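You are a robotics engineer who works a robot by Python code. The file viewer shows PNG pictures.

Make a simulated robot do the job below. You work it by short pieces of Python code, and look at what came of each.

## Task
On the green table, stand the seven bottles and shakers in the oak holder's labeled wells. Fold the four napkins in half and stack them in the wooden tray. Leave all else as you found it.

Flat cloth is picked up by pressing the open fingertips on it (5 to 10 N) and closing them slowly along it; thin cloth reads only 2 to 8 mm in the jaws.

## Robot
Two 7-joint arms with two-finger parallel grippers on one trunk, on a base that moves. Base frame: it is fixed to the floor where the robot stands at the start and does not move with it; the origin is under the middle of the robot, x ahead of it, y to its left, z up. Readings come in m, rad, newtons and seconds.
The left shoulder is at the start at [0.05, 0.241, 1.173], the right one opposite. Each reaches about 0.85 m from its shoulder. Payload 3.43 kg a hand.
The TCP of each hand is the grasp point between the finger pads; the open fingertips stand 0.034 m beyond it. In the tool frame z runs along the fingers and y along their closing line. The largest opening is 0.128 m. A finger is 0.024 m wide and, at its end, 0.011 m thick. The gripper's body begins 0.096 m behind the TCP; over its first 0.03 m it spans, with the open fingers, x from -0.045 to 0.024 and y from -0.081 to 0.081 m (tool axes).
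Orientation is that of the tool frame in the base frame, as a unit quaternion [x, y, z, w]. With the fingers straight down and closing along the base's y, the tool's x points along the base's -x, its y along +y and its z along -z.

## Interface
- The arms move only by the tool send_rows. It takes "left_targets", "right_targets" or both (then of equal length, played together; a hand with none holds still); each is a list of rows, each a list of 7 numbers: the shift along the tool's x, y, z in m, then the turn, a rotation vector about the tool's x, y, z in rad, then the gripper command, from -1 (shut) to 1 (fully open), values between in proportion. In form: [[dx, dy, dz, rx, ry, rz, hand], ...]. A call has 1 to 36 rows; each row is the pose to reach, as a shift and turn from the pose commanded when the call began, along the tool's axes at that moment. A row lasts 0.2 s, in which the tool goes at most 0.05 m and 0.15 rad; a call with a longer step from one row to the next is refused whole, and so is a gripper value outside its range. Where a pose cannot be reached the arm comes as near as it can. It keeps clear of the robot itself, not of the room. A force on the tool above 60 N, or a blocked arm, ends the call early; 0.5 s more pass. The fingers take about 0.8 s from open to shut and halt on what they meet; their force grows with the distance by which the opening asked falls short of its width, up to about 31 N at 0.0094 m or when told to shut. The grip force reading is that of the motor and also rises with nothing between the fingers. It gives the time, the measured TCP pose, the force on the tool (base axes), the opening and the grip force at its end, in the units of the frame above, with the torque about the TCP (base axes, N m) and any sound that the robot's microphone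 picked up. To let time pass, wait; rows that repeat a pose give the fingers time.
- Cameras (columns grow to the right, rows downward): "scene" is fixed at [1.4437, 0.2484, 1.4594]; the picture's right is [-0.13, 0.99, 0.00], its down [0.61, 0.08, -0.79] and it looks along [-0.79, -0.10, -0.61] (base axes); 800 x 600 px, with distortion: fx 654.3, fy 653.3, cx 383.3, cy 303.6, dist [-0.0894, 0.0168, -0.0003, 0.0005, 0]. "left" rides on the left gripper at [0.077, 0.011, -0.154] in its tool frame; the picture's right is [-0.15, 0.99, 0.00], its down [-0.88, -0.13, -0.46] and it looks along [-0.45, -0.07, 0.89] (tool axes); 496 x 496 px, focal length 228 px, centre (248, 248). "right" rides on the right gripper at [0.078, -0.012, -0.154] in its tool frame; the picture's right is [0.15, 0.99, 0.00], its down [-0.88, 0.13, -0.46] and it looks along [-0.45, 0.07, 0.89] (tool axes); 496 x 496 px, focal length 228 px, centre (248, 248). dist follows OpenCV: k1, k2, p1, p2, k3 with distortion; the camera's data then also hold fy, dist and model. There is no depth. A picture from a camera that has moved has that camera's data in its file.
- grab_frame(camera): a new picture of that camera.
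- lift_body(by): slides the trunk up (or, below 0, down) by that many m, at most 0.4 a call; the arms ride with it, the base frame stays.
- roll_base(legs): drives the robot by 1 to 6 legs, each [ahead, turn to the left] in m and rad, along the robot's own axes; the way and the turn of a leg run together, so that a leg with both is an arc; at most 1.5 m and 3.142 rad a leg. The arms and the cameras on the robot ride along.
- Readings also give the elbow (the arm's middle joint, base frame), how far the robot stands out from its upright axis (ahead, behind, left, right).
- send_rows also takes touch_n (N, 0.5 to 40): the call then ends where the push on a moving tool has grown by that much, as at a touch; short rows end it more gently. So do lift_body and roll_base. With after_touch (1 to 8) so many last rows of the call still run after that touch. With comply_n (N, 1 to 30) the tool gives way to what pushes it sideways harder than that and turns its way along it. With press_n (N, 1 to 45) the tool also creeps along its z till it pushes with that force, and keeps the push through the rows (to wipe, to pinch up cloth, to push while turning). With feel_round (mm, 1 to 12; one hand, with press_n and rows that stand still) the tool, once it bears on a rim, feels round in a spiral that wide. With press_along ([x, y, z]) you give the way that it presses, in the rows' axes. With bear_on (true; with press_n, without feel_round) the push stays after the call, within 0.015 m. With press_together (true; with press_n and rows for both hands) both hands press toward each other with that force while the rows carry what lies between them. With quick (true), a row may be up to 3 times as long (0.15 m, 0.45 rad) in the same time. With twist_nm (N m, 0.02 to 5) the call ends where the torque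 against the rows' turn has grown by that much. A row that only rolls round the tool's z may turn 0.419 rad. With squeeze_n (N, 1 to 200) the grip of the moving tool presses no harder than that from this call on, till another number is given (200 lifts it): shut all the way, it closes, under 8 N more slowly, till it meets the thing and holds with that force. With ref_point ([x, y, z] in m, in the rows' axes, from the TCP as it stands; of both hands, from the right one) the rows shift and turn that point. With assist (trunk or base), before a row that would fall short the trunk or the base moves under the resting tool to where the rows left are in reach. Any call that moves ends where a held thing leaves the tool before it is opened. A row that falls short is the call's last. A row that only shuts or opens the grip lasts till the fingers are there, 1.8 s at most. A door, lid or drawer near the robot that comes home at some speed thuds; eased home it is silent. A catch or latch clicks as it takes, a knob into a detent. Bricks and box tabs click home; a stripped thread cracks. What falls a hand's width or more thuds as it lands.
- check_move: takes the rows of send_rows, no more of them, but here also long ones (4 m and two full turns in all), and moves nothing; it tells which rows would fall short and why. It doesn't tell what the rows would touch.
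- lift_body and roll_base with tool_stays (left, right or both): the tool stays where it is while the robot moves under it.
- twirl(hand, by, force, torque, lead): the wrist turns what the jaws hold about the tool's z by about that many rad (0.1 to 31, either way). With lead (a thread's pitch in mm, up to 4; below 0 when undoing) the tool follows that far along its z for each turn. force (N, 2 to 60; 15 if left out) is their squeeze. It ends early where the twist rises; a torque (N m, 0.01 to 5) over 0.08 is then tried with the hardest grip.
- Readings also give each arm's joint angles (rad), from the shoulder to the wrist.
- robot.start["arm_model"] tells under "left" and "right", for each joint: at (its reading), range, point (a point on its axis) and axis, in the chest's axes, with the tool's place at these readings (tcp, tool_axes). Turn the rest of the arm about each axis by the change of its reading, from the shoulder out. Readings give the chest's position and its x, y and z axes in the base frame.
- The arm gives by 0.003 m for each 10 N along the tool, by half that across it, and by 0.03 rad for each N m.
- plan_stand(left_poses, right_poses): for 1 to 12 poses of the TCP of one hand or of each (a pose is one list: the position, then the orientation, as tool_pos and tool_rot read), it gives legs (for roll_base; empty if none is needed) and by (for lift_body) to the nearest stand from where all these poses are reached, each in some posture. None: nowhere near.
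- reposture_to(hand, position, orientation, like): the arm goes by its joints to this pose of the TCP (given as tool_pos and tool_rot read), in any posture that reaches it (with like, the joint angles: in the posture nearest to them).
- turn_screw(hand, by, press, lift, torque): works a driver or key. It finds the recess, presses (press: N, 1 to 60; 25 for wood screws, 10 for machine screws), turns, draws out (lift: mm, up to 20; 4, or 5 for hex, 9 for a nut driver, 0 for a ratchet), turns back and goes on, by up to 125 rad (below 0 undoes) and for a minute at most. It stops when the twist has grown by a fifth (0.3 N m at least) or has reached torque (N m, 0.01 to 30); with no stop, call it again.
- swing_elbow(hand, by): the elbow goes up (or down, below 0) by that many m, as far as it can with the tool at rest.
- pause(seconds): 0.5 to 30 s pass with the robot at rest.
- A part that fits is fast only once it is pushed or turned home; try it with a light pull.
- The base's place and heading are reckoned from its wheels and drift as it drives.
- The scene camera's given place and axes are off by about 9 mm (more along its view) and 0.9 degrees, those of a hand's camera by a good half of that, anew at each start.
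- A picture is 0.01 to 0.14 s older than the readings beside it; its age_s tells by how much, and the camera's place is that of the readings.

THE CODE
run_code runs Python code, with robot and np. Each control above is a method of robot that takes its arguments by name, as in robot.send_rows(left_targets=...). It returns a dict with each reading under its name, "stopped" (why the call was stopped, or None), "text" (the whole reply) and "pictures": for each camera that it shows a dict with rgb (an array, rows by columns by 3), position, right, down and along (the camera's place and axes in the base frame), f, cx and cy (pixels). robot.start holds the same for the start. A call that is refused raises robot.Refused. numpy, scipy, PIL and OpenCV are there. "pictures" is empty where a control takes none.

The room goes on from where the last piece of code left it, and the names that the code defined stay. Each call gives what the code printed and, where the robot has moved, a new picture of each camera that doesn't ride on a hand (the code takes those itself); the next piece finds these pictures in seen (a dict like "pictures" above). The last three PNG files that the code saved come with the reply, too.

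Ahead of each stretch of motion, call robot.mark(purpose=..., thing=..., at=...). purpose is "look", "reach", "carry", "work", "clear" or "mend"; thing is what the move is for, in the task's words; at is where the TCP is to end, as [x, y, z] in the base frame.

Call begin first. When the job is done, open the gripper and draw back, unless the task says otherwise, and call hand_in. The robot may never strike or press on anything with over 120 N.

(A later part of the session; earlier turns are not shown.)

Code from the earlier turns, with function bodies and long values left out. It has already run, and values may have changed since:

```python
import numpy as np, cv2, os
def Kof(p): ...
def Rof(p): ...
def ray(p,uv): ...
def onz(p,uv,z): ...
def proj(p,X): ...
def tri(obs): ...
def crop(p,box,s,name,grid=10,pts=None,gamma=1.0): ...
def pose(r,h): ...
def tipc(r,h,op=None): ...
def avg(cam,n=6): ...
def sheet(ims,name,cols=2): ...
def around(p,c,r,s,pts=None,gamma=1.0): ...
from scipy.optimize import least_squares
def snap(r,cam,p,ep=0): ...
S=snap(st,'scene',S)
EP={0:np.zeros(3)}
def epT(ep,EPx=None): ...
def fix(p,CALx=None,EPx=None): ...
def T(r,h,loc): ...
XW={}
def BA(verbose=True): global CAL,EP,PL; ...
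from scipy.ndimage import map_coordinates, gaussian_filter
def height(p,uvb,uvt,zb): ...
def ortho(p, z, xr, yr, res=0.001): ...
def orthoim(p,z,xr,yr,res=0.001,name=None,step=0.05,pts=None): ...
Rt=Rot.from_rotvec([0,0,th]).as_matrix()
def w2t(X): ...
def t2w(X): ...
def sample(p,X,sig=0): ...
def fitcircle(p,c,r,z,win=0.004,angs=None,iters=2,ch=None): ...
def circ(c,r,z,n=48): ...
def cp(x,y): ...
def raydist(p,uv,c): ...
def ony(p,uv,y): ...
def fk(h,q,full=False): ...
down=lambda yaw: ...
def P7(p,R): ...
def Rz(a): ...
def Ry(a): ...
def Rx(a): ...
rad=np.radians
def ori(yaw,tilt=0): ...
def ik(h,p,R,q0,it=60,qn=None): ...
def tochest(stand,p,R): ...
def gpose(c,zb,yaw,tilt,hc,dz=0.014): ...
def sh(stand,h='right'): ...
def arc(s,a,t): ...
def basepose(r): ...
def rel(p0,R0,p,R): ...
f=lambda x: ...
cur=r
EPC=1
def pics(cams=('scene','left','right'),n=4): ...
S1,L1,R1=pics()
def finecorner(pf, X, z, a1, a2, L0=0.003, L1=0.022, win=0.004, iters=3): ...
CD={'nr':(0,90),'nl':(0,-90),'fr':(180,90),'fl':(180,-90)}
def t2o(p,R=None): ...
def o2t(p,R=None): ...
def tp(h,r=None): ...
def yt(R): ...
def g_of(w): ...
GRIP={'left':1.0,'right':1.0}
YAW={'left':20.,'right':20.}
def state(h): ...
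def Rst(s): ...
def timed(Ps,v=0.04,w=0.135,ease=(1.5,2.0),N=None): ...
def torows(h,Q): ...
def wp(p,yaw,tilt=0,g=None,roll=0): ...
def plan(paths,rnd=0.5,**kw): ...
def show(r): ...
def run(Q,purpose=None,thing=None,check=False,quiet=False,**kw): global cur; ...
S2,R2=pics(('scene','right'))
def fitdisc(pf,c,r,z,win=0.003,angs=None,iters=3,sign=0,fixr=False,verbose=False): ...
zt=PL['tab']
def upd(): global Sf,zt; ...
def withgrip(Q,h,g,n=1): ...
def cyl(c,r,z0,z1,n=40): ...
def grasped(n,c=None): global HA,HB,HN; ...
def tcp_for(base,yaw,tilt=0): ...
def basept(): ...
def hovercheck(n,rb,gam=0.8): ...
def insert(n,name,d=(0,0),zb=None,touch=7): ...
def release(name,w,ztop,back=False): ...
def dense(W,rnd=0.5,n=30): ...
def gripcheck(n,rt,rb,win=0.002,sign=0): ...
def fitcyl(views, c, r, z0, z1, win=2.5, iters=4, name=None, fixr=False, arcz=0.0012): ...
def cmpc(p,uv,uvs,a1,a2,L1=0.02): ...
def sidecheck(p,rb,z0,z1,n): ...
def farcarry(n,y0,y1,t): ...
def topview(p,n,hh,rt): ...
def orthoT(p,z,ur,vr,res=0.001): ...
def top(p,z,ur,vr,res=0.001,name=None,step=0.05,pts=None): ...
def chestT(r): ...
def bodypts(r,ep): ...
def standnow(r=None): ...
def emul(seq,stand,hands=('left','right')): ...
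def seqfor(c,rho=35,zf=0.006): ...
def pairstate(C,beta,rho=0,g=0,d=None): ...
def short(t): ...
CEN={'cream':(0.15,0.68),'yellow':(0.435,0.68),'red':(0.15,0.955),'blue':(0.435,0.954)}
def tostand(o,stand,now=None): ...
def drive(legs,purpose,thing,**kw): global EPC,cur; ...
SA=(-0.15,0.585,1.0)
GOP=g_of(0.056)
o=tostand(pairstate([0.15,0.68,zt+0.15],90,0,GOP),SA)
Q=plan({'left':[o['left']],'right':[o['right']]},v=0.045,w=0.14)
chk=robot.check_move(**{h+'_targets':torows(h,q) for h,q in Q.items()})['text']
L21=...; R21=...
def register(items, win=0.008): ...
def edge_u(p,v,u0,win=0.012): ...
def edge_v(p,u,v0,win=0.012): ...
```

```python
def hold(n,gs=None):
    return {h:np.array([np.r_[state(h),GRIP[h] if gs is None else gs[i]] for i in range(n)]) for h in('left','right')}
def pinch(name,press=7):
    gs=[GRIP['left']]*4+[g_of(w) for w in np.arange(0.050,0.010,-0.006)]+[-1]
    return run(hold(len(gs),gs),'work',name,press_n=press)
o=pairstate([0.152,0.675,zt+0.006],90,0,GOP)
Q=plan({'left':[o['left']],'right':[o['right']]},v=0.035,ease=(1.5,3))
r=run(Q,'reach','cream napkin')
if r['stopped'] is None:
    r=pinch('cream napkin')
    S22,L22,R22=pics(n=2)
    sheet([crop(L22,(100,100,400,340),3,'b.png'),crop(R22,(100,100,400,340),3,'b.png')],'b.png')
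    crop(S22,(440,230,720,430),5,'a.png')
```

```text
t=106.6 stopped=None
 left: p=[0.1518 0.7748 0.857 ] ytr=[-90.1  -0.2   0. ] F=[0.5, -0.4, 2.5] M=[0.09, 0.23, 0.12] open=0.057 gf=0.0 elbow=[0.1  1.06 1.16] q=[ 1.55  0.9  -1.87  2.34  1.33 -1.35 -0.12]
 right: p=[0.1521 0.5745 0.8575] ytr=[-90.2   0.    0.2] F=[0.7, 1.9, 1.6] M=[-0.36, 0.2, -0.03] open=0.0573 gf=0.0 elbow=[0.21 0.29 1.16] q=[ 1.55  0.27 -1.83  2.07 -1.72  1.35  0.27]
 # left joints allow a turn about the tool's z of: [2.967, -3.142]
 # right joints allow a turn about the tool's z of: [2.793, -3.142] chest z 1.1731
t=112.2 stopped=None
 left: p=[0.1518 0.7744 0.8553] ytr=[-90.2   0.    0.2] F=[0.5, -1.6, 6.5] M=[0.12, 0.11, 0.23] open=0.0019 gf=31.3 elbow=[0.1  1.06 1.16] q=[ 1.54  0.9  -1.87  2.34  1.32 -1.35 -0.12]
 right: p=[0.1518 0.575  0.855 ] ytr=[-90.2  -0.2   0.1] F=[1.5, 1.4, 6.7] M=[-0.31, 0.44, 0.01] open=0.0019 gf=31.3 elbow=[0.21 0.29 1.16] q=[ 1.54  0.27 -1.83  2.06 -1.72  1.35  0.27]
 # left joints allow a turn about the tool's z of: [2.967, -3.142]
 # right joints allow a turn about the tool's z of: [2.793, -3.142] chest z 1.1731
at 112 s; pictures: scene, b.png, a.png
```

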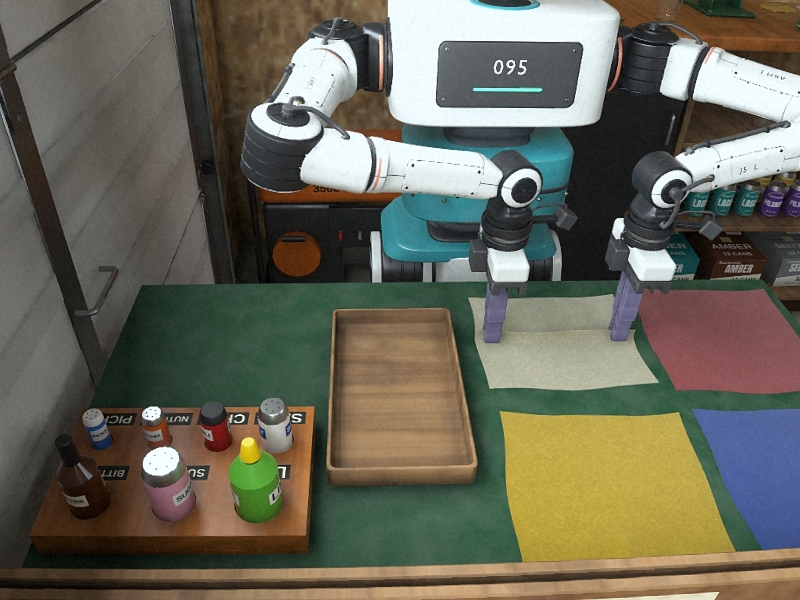

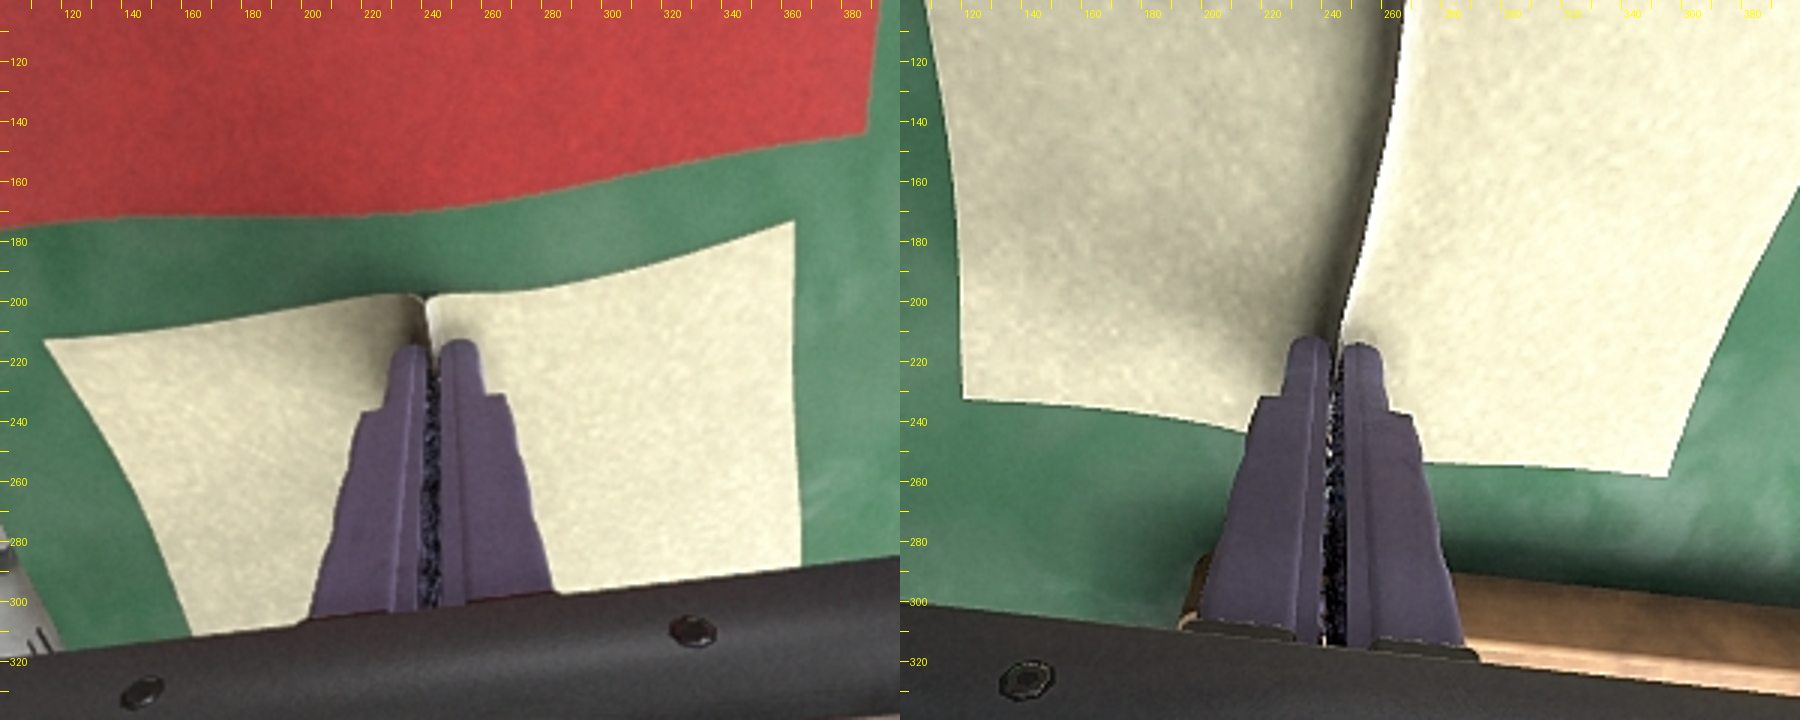

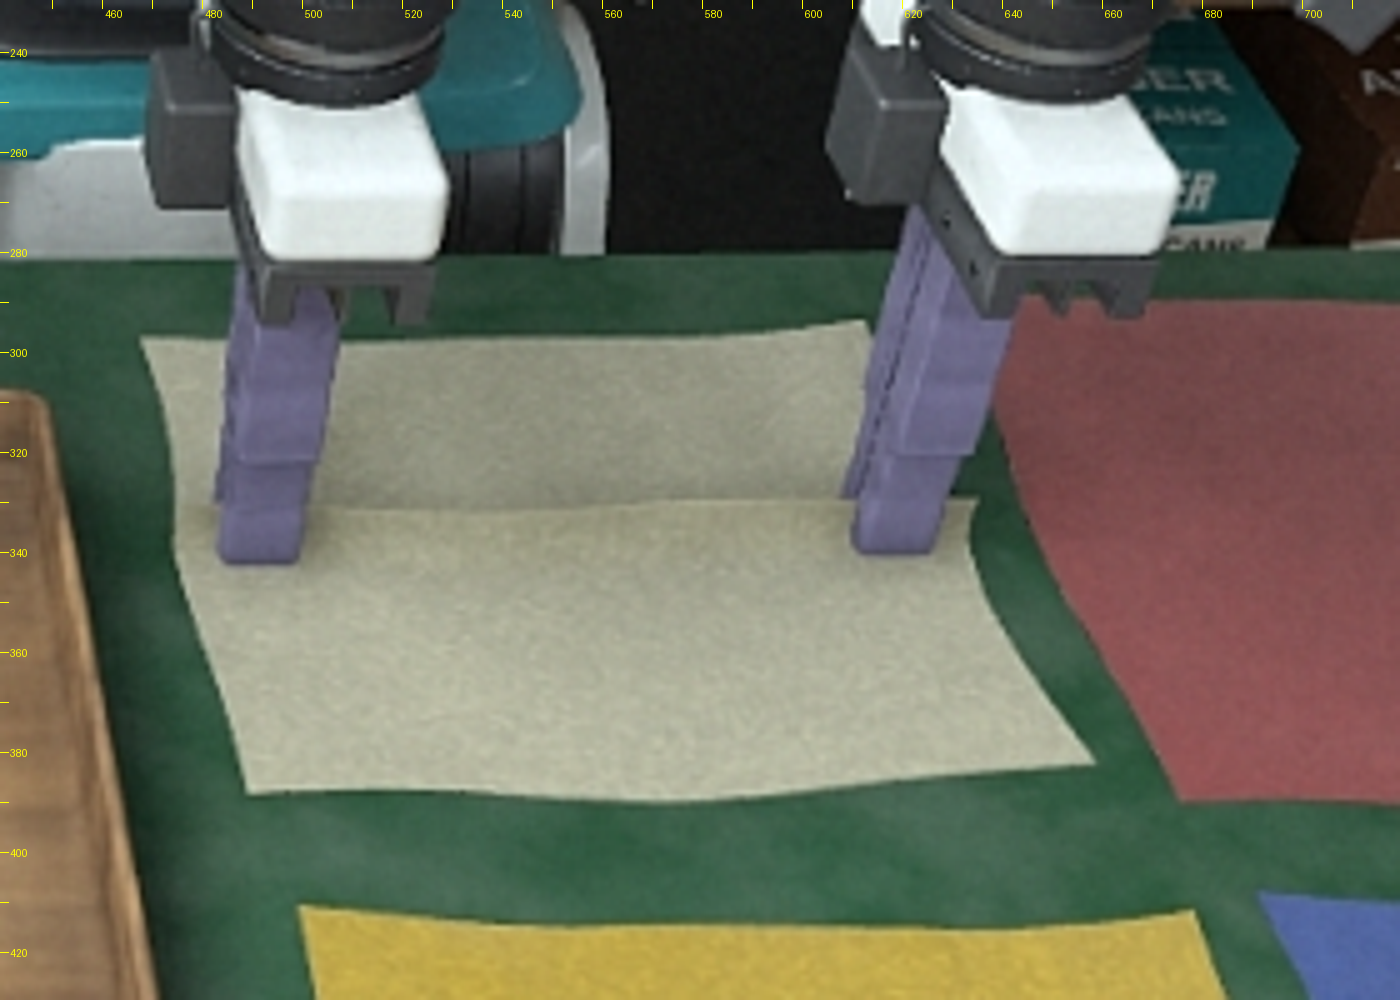

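```python
def pairnow():
    F={h:state(h)[:3]+0.034*Rst(state(h))[:,2] for h in('left','right')};d=F['left']-F['right']
    b=np.degrees(np.arctan2(d[1],d[0]));b+=360*np.round((YAW['left']+180-b)/360)
    return np.r_[(F['left']+F['right'])/2,b,(state('left')[5]+state('right')[5])/2,np.linalg.norm(d)/2,GRIP['left']]
def pairplan(W,rnd=0.5,**kw):
    W=[pairnow()]+[np.array(w,float) for w in W];Dn=dense(W,rnd,20)
    st_=[pairstate(s[:3],s[3],s[4],s[6],s[5]) for s in Dn]
    Ps=[np.array([o[h] for o in st_]) for h in('left','right')]
    for h,Pp in zip(('left','right'),Ps):   # fade out the small start mismatch
        e=state(h)-Pp[0,:6];Pp[:,:6]+=np.outer(np.linspace(1,0,len(Pp))**2,e)
    return dict(zip(('left','right'),timed(Ps,**kw)))
def chk2(Q):
    t=robot.check_move(**{h+'_targets':torows(h,q) for h,q in Q.items()})['text'];print(len(Q['left']),'rows:',t);return 'every row' in t
pn=pairnow();print(pn)
Q=pairplan([[pn[0]+0.01,pn[1],zt+0.15,90,0,0.099,-1]],v=0.028,ease=(2,2))
if chk2(Q):
    r=run(Q,'work','cream napkin')
    S23,L23,R23=pics(n=2)
    sheet([crop(L23,(100,40,400,340),3,'b.png'),crop(R23,(100,40,400,340),3,'b.png')],'b.png')
    crop(S23,(440,190,720,410),5,'a.png')
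```

```text
[ 0.15188739  0.67478338  0.82115024 89.96982455  0.12984937  0.09960741
 -1.        ]
8 rows: every row is in reach
t=114.3 stopped=None
 left: p=[0.1632 0.7746 0.9993] ytr=[-89.8  -0.   -0.3] F=[-0.7, -0.8, -0.6] M=[-0.02, -0.2, 0.07] open=0.0019 gf=30.5 elbow=[0.09 1.06 1.23] q=[ 1.85  0.92 -1.63  2.31  1.82 -1.58 -0.19]
 right: p=[0.1622 0.5759 0.9993] ytr=[-90.2   0.2   0.2] F=[1.6, 1.0, 0.6] M=[-0.23, 0.19, -0.25] open=0.0019 gf=31.2 elbow=[0.2  0.28 1.24] q=[ 1.78  0.3  -1.55  2.05 -1.35  1.56  0.2 ]
 # left joints allow a turn about the tool's z of: [2.793, -3.491]
 # right joints allow a turn about the tool's z of: [3.84, -3.142] chest z 1.1726
at 115 s; pictures: scene, b.png, a.png
```

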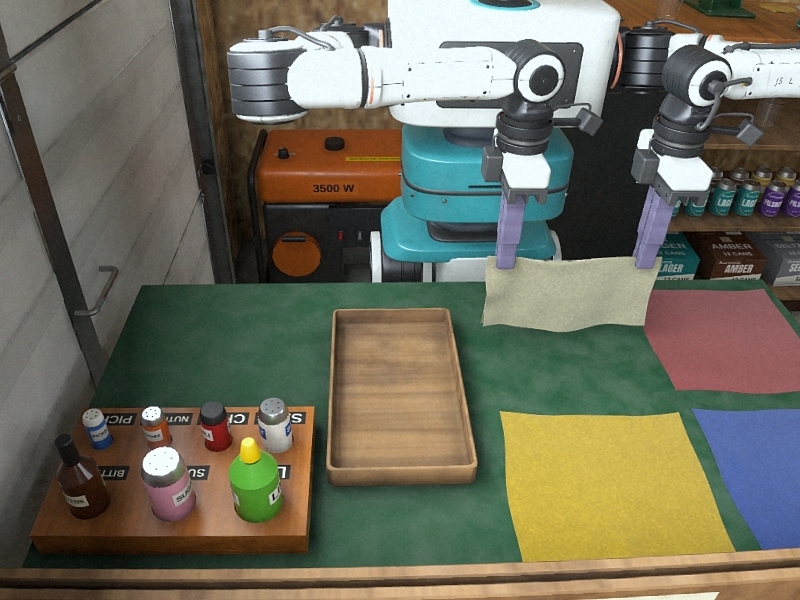

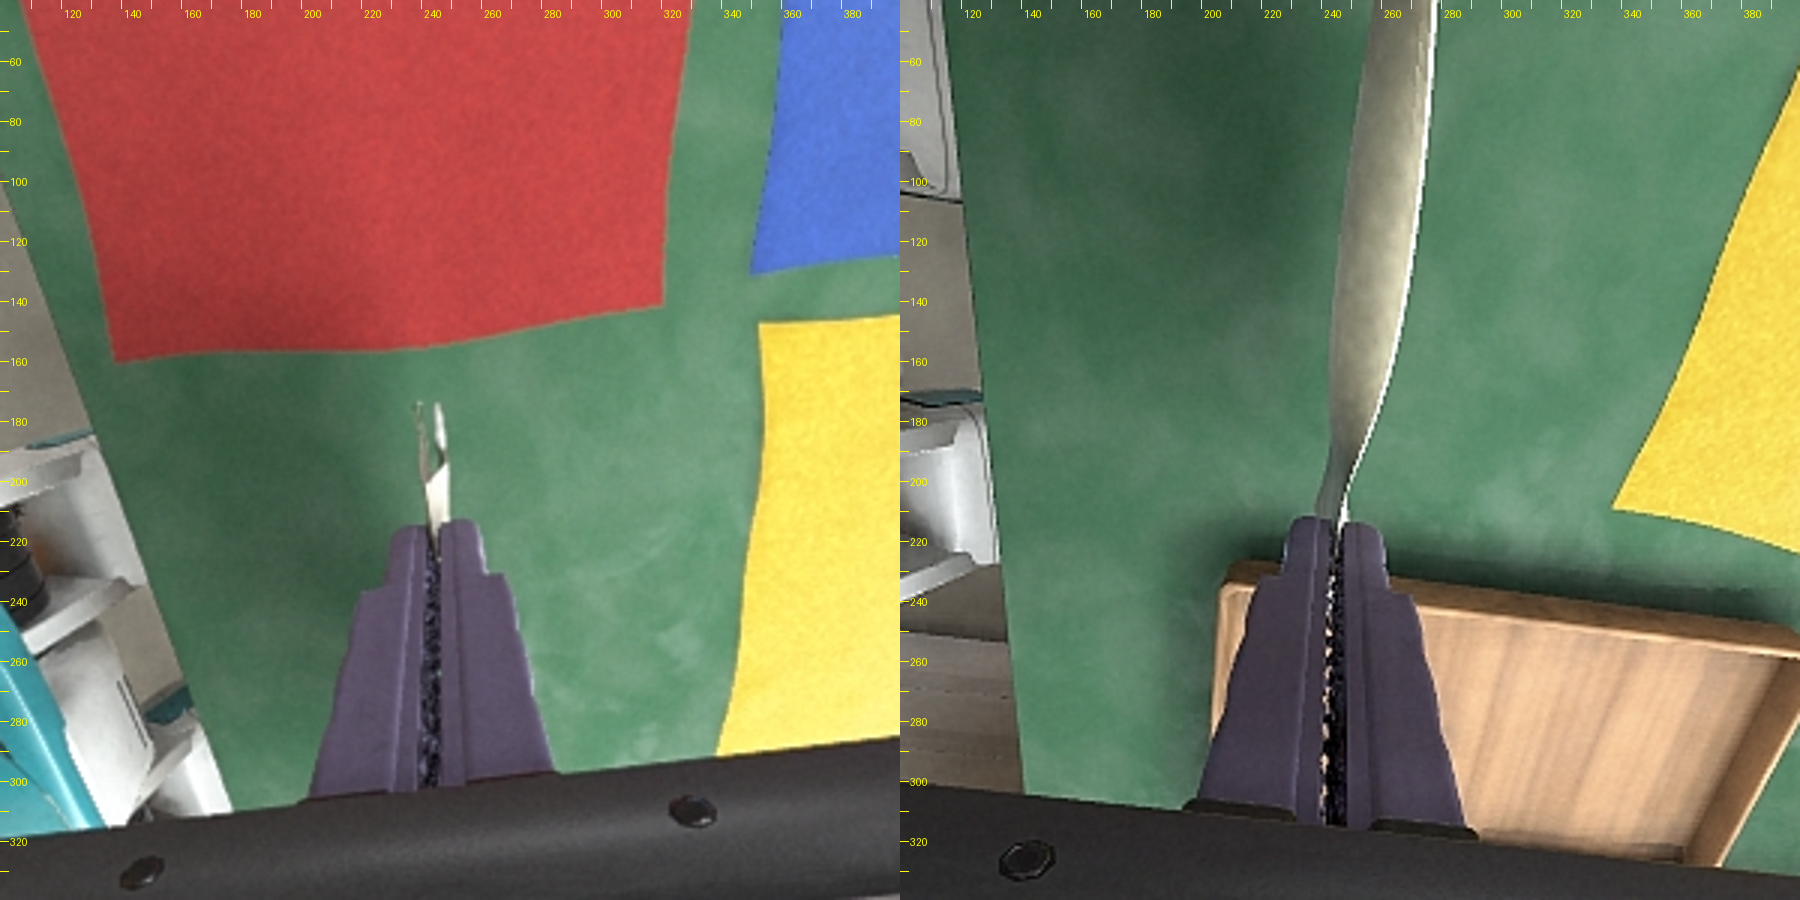

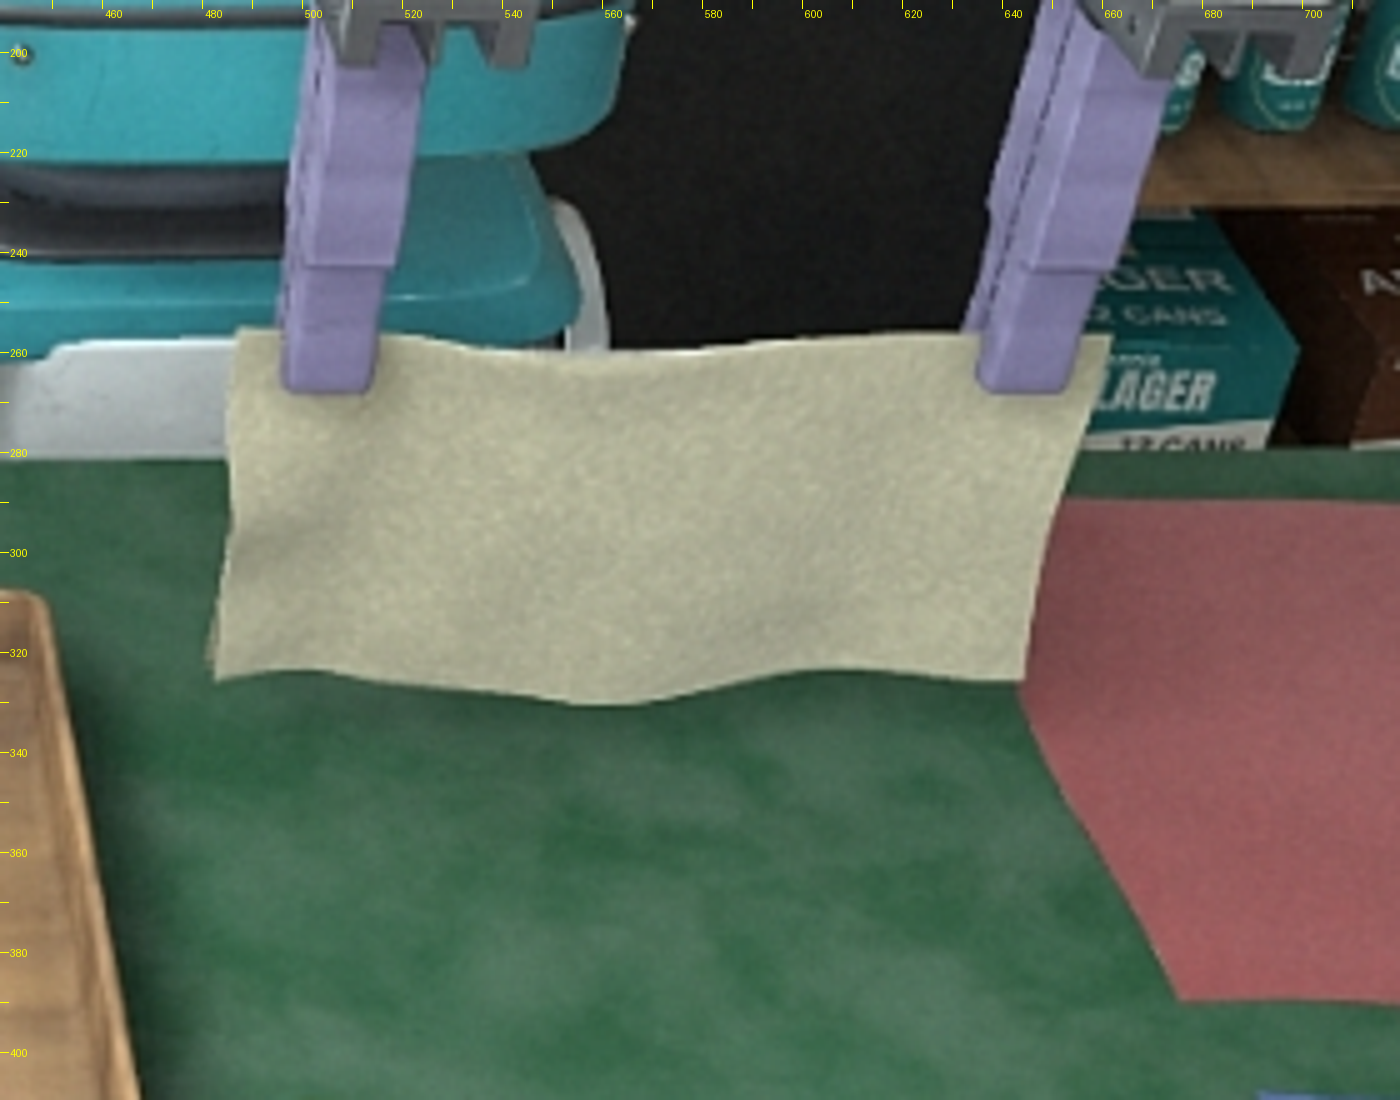

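```python
def onu(p,uv,u):
    pf=fix(p);o=w2t(pf['position']);v=ray(pf,uv)[0]@Rt;return o+v*(u-o[0])/v[0]
for uv in((481,325),(560,330),(644,325.5),(485.5,255.5),(661,256.5)): print(onu(S23,uv,0.163).round(3))
UC=0.2705
Q=pairplan([[0.26,0.61,zt+0.17,68,9,0.099,-1],[0.28,0.47,zt+0.17,25,25,0.099,-1],[UC,0.368,zt+0.15,0,35,0.099,-1]],v=0.035,w=0.12,ease=(2,3.5))
if chk2(Q):
    r=run(Q,'carry','cream napkin');print(pairnow().round(4))
    S24,L24,R24=pics(n=2)
    sheet([crop(L24,(100,40,400,340),3,'b.png'),crop(R24,(100,40,400,340),3,'b.png')],'b.png')
    crop(S24,(280,230,520,500),4.5,'a.png')
```

```text
[0.163 0.555 0.854]
[0.163 0.677 0.843]
[0.163 0.808 0.849]
[0.163 0.548 0.978]
[0.163 0.8   0.975]
18 rows: every row is in reach
t=119.1 stopped=None
 left: p=[0.369  0.3869 0.9955] ytr=[-180.2   -0.6   35.3] F=[0.7, 0.8, 2.8] M=[0.2, 0.38, 0.07] open=0.0022 gf=30.5 elbow=[0.2  0.77 1.16] q=[ 1.51 -0.14 -1.4   0.94  1.73 -1.15 -2.15]
 right: p=[0.1723 0.3875 0.9949] ytr=[-179.5    0.3   35. ] F=[0.1, 0.8, 0.9] M=[0.01, -0.12, 0.21] open=0.0022 gf=30.6 elbow=[0.17 0.25 1.31] q=[ 2.08  0.39 -2.01  2.16 -1.25  1.74  1.61]
 # left joints allow a turn about the tool's z of: [0.698, -5.236]
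 # right joints allow a turn about the tool's z of: [1.745, -4.538] chest z 1.1731
[ 0.2708  0.3677  0.9674 -0.2115 35.1493  0.0985 -1.    ]
at 120 s; pictures: scene, b.png, a.png
```

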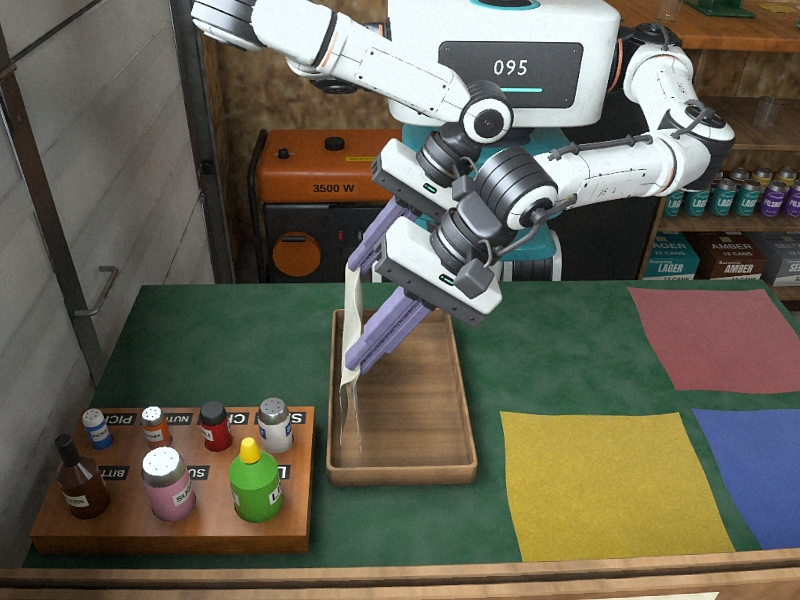

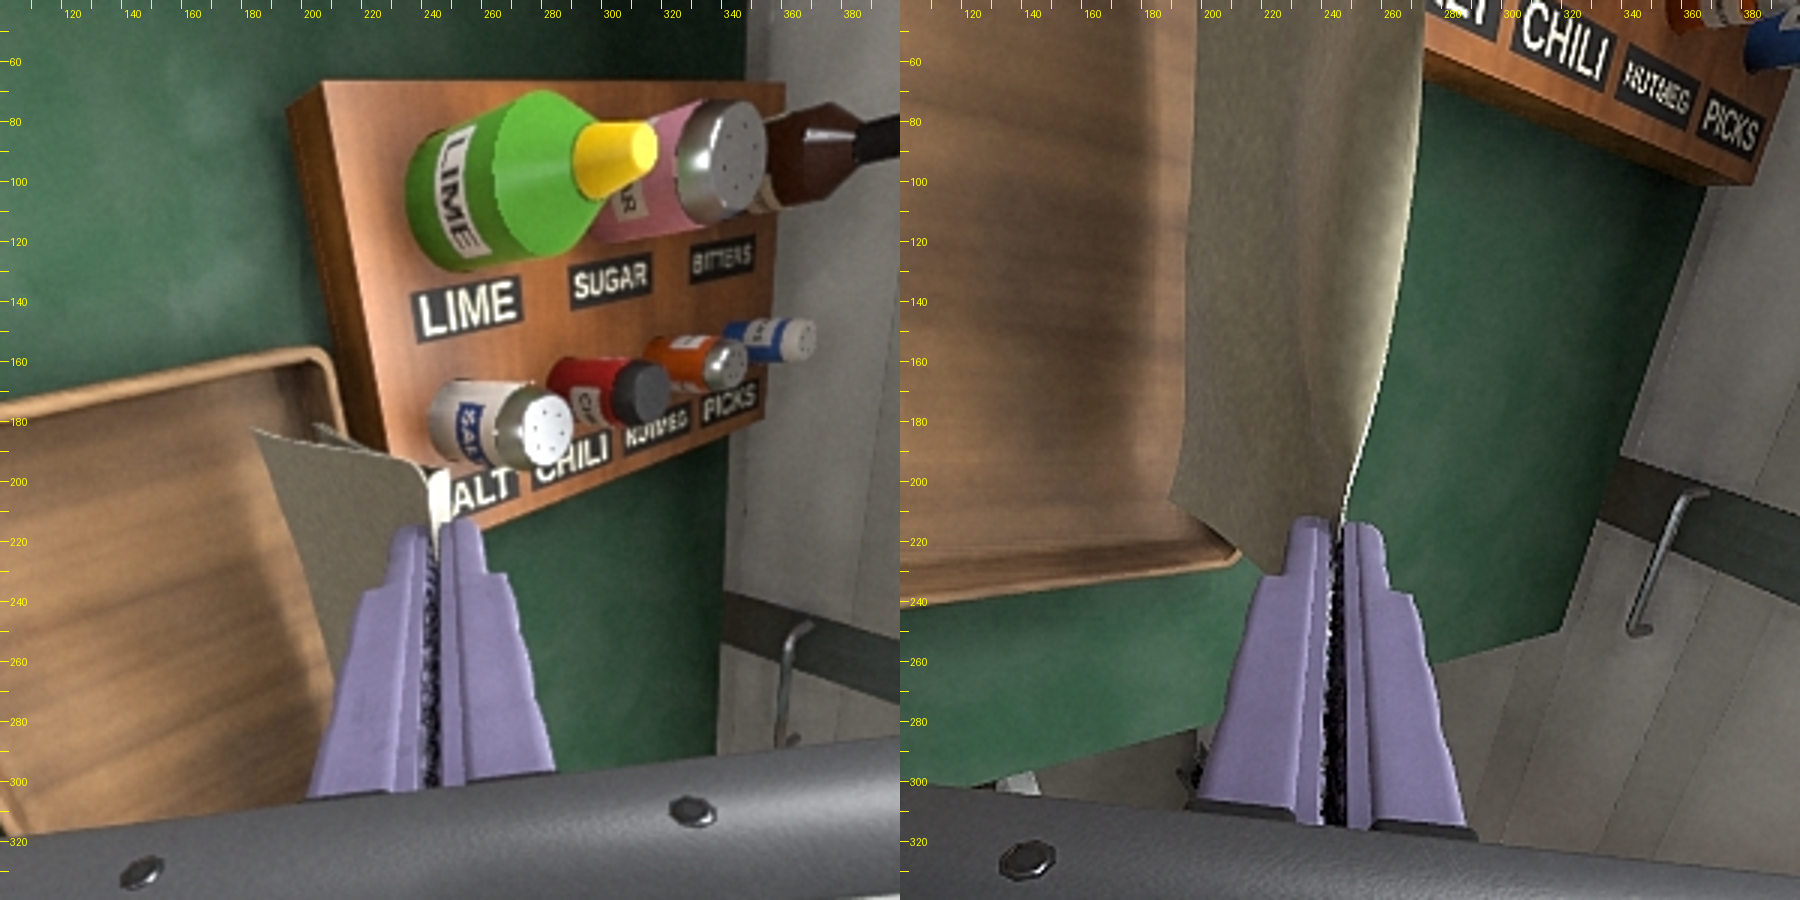

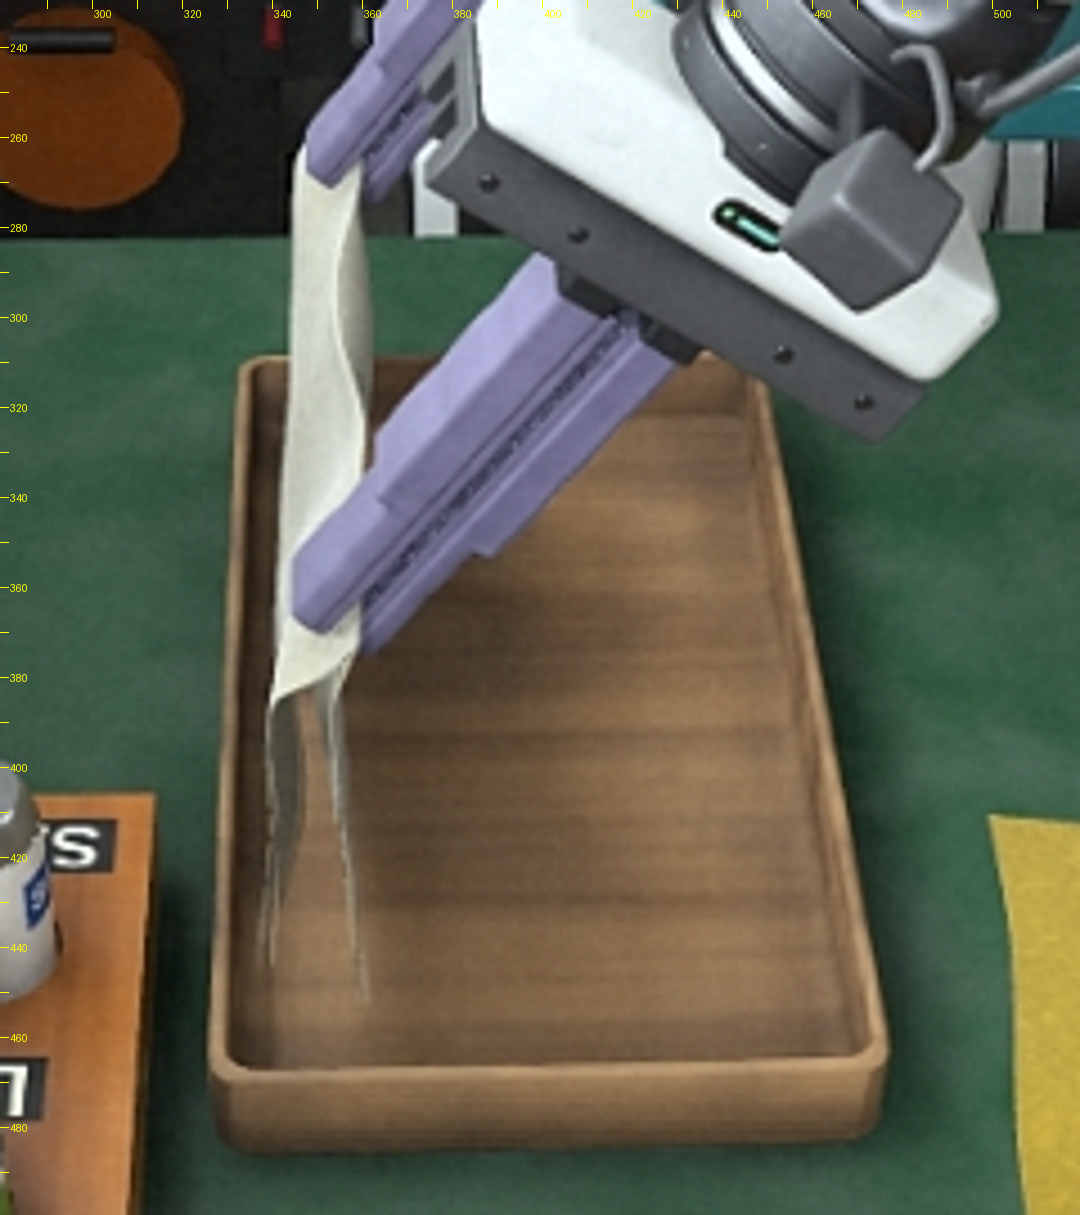

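```python
def hp(a): 
    a=a.astype(float).mean(2);return gaussian_filter(a,1.5)-gaussian_filter(a,8)
for A_,B_ in((R2,S),(R2,R1),(R1,S)):
    o=[]
    for z in np.arange(0.816,0.836,0.001):
        a=hp(orthoT(fix(A_),z,(0.17,0.37),(0.375,0.47)));b=hp(orthoT(fix(B_),z,(0.17,0.37),(0.375,0.47)));o.append((np.corrcoef(a.ravel(),b.ravel())[0,1],z))
    print(np.round(max(o),4))
for n,o in(('lower far corner',[(S24,(361,452)),(L24,(183.5,182.5))]),('upper far corner',[(S24,(339.3,444)),(L24,(203.5,180.5))]),('fold far end',[(S24,(358.5,373)),(L24,(249,196))])):
    X,e=tri([(fix(p),uv) for p,uv in o]);print(n,w2t(X).round(4),e)
```

```text
[0.2278 0.823 ]
[0.2378 0.83  ]
[0.9727 0.823 ]
lower far corner [0.402  0.3742 0.8557] [array([-0.2, -0.1]), array([-0.2, -0.1])]
upper far corner [0.3991 0.3504 0.8653] [array([1.3, 1. ]), array([1.6, 0.5])]
fold far end [0.4009 0.3722 0.9857] [array([-0.7, -0.9]), array([-1.5, -0.7])]
at 120 s; pictures: none, as the robot has not moved
```

```python
ZF=0.823;UC=0.269
def layW(z0,vf=0.466,d=0.0995):
    return [[UC,0.356,z0+0.116,0,35,d,-1],[UC,0.387,z0+0.097,0,35,d,-1],[UC,0.427,z0+0.065,0,35,d,-1],[UC,vf,z0+0.015,0,35,d,-1]]
Q=pairplan(layW(ZF),v=0.015,ease=(2,3))
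if chk2(Q):
    r=run(Q,'carry','cream napkin');print(pairnow().round(4))
    S25,L25,R25=pics(n=2)
    sheet([crop(L25,(100,40,400,340),3,'b.png'),crop(R25,(100,0,400,340),3,'b.png')],'b.png')
    crop(S25,(300,270,520,500),5,'a.png')
```

```text
15 rows: every row is in reach
t=123.2 stopped=None
 left: p=[0.3679 0.4867 0.867 ] ytr=[-179.8    0.3   34.6] F=[0.2, -1.0, 0.6] M=[-0.03, 0.02, -0.03] open=0.0022 gf=31.4 elbow=[0.19 0.86 1.08] q=[ 1.28  0.16 -1.47  1.18  1.66 -1.01 -2.26]
 right: p=[0.1696 0.4852 0.8652] ytr=[-180.1   -0.2   35.1] F=[-0.5, 1.2, 0.7] M=[-0.19, -0.28, 0.19] open=0.0022 gf=30.6 elbow=[0.21 0.37 1.22] q=[ 1.74 -0.   -2.1   1.85 -1.4   1.61  1.78]
 # left joints allow a turn about the tool's z of: [0.698, -5.76]
 # right joints allow a turn about the tool's z of: [1.222, -4.712] chest z 1.173
[ 0.2687  0.4665  0.8382  0.5011 34.8879  0.0991 -1.    ]
at 123 s; pictures: scene, b.png, a.png
```

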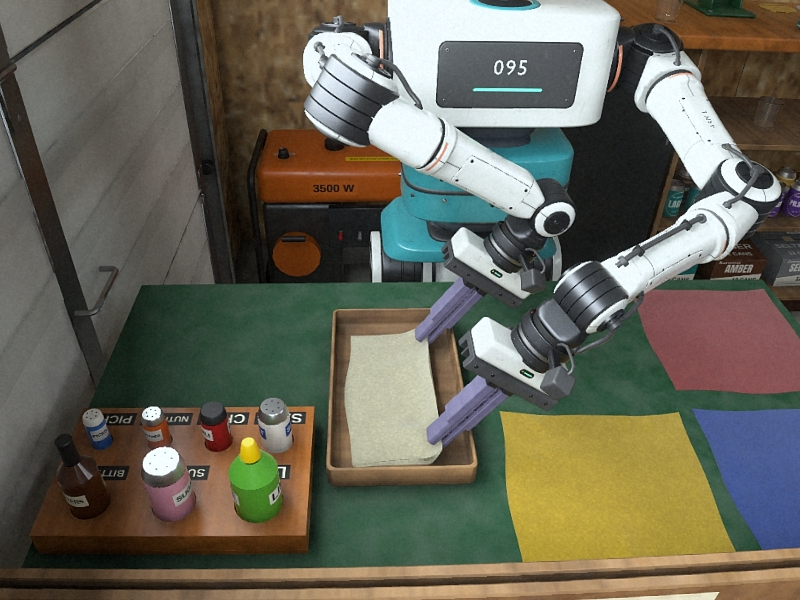

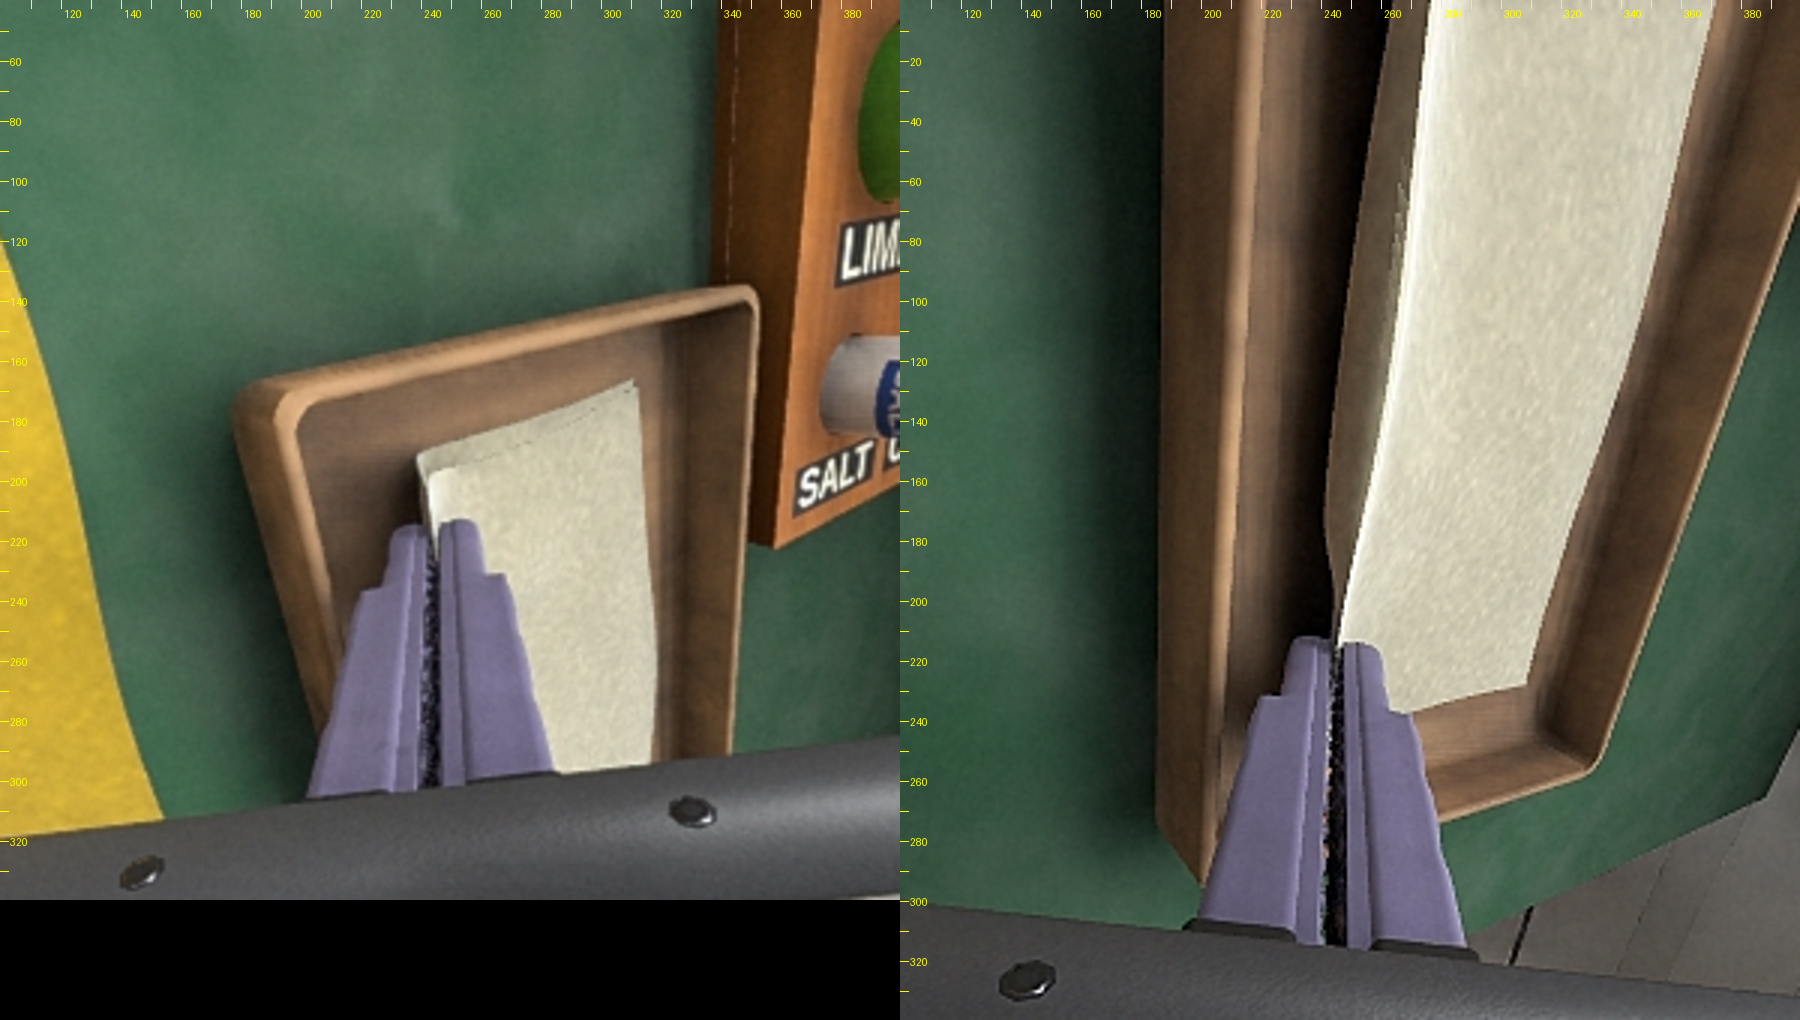

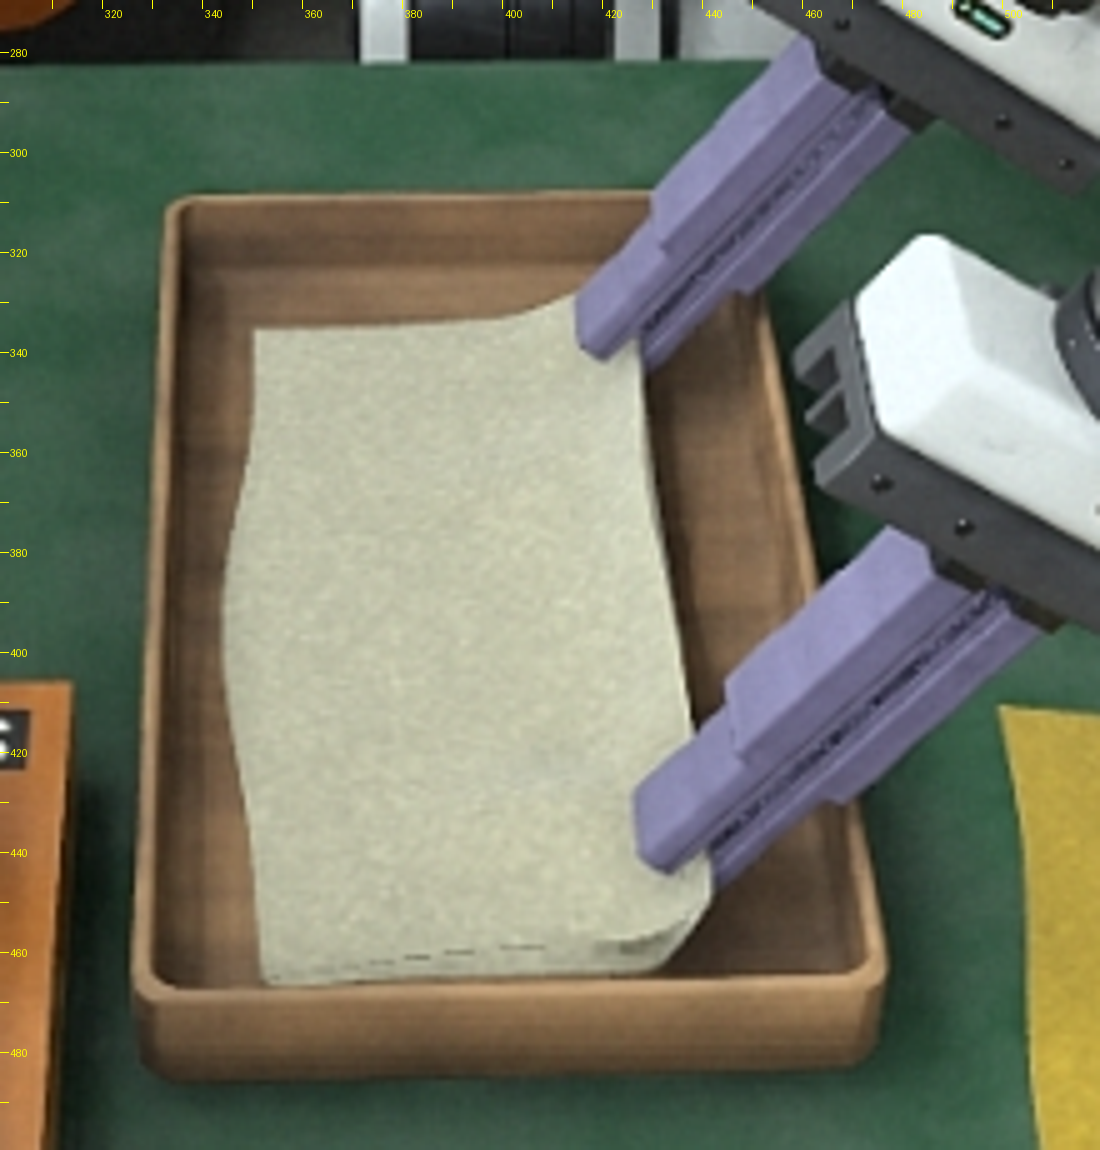

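```python
def letgo(name,dist=0.07):
    g=g_of(0.014);Q={}
    for h in('left','right'):
        s=state(h);z=Rst(s)[:,2];rows=[np.r_[s,g]]
        for t in (0.004,0.012,0.024,0.040,0.058,dist): rows.append(np.r_[s[:3]-z*t,s[3:],g])
        Q[h]=np.array(rows)
    return run(Q,'clear',name)
r=letgo('cream napkin')
S26,L26,R26=pics(n=2)
sheet([crop(L26,(100,40,400,340),3,'b.png'),crop(R26,(100,0,400,340),3,'b.png')],'b.png')
crop(S26,(300,270,520,500),5,'a.png')
```

```text
t=125.5 stopped=None
 left: p=[0.3684 0.5261 0.9243] ytr=[-179.6    0.3   34.6] F=[2.2, -0.1, 0.1] M=[0.05, 0.49, -0.16] open=0.0139 gf=0.1 elbow=[0.19 0.9  1.11] q=[ 1.37  0.29 -1.44  1.33  1.72 -1.09 -2.22]
 right: p=[0.17   0.5259 0.923 ] ytr=[-180.1   -0.2   35.1] F=[0.0, 0.3, 0.0] M=[0.01, -0.07, 0.18] open=0.0139 gf=0.1 elbow=[0.2  0.39 1.24] q=[ 1.83 -0.07 -1.97  1.77 -1.27  1.72  1.75]
 # left joints allow a turn about the tool's z of: [0.698, -5.76]
 # right joints allow a turn about the tool's z of: [1.396, -4.712] chest z 1.1732
at 126 s; pictures: scene, b.png, a.png
```

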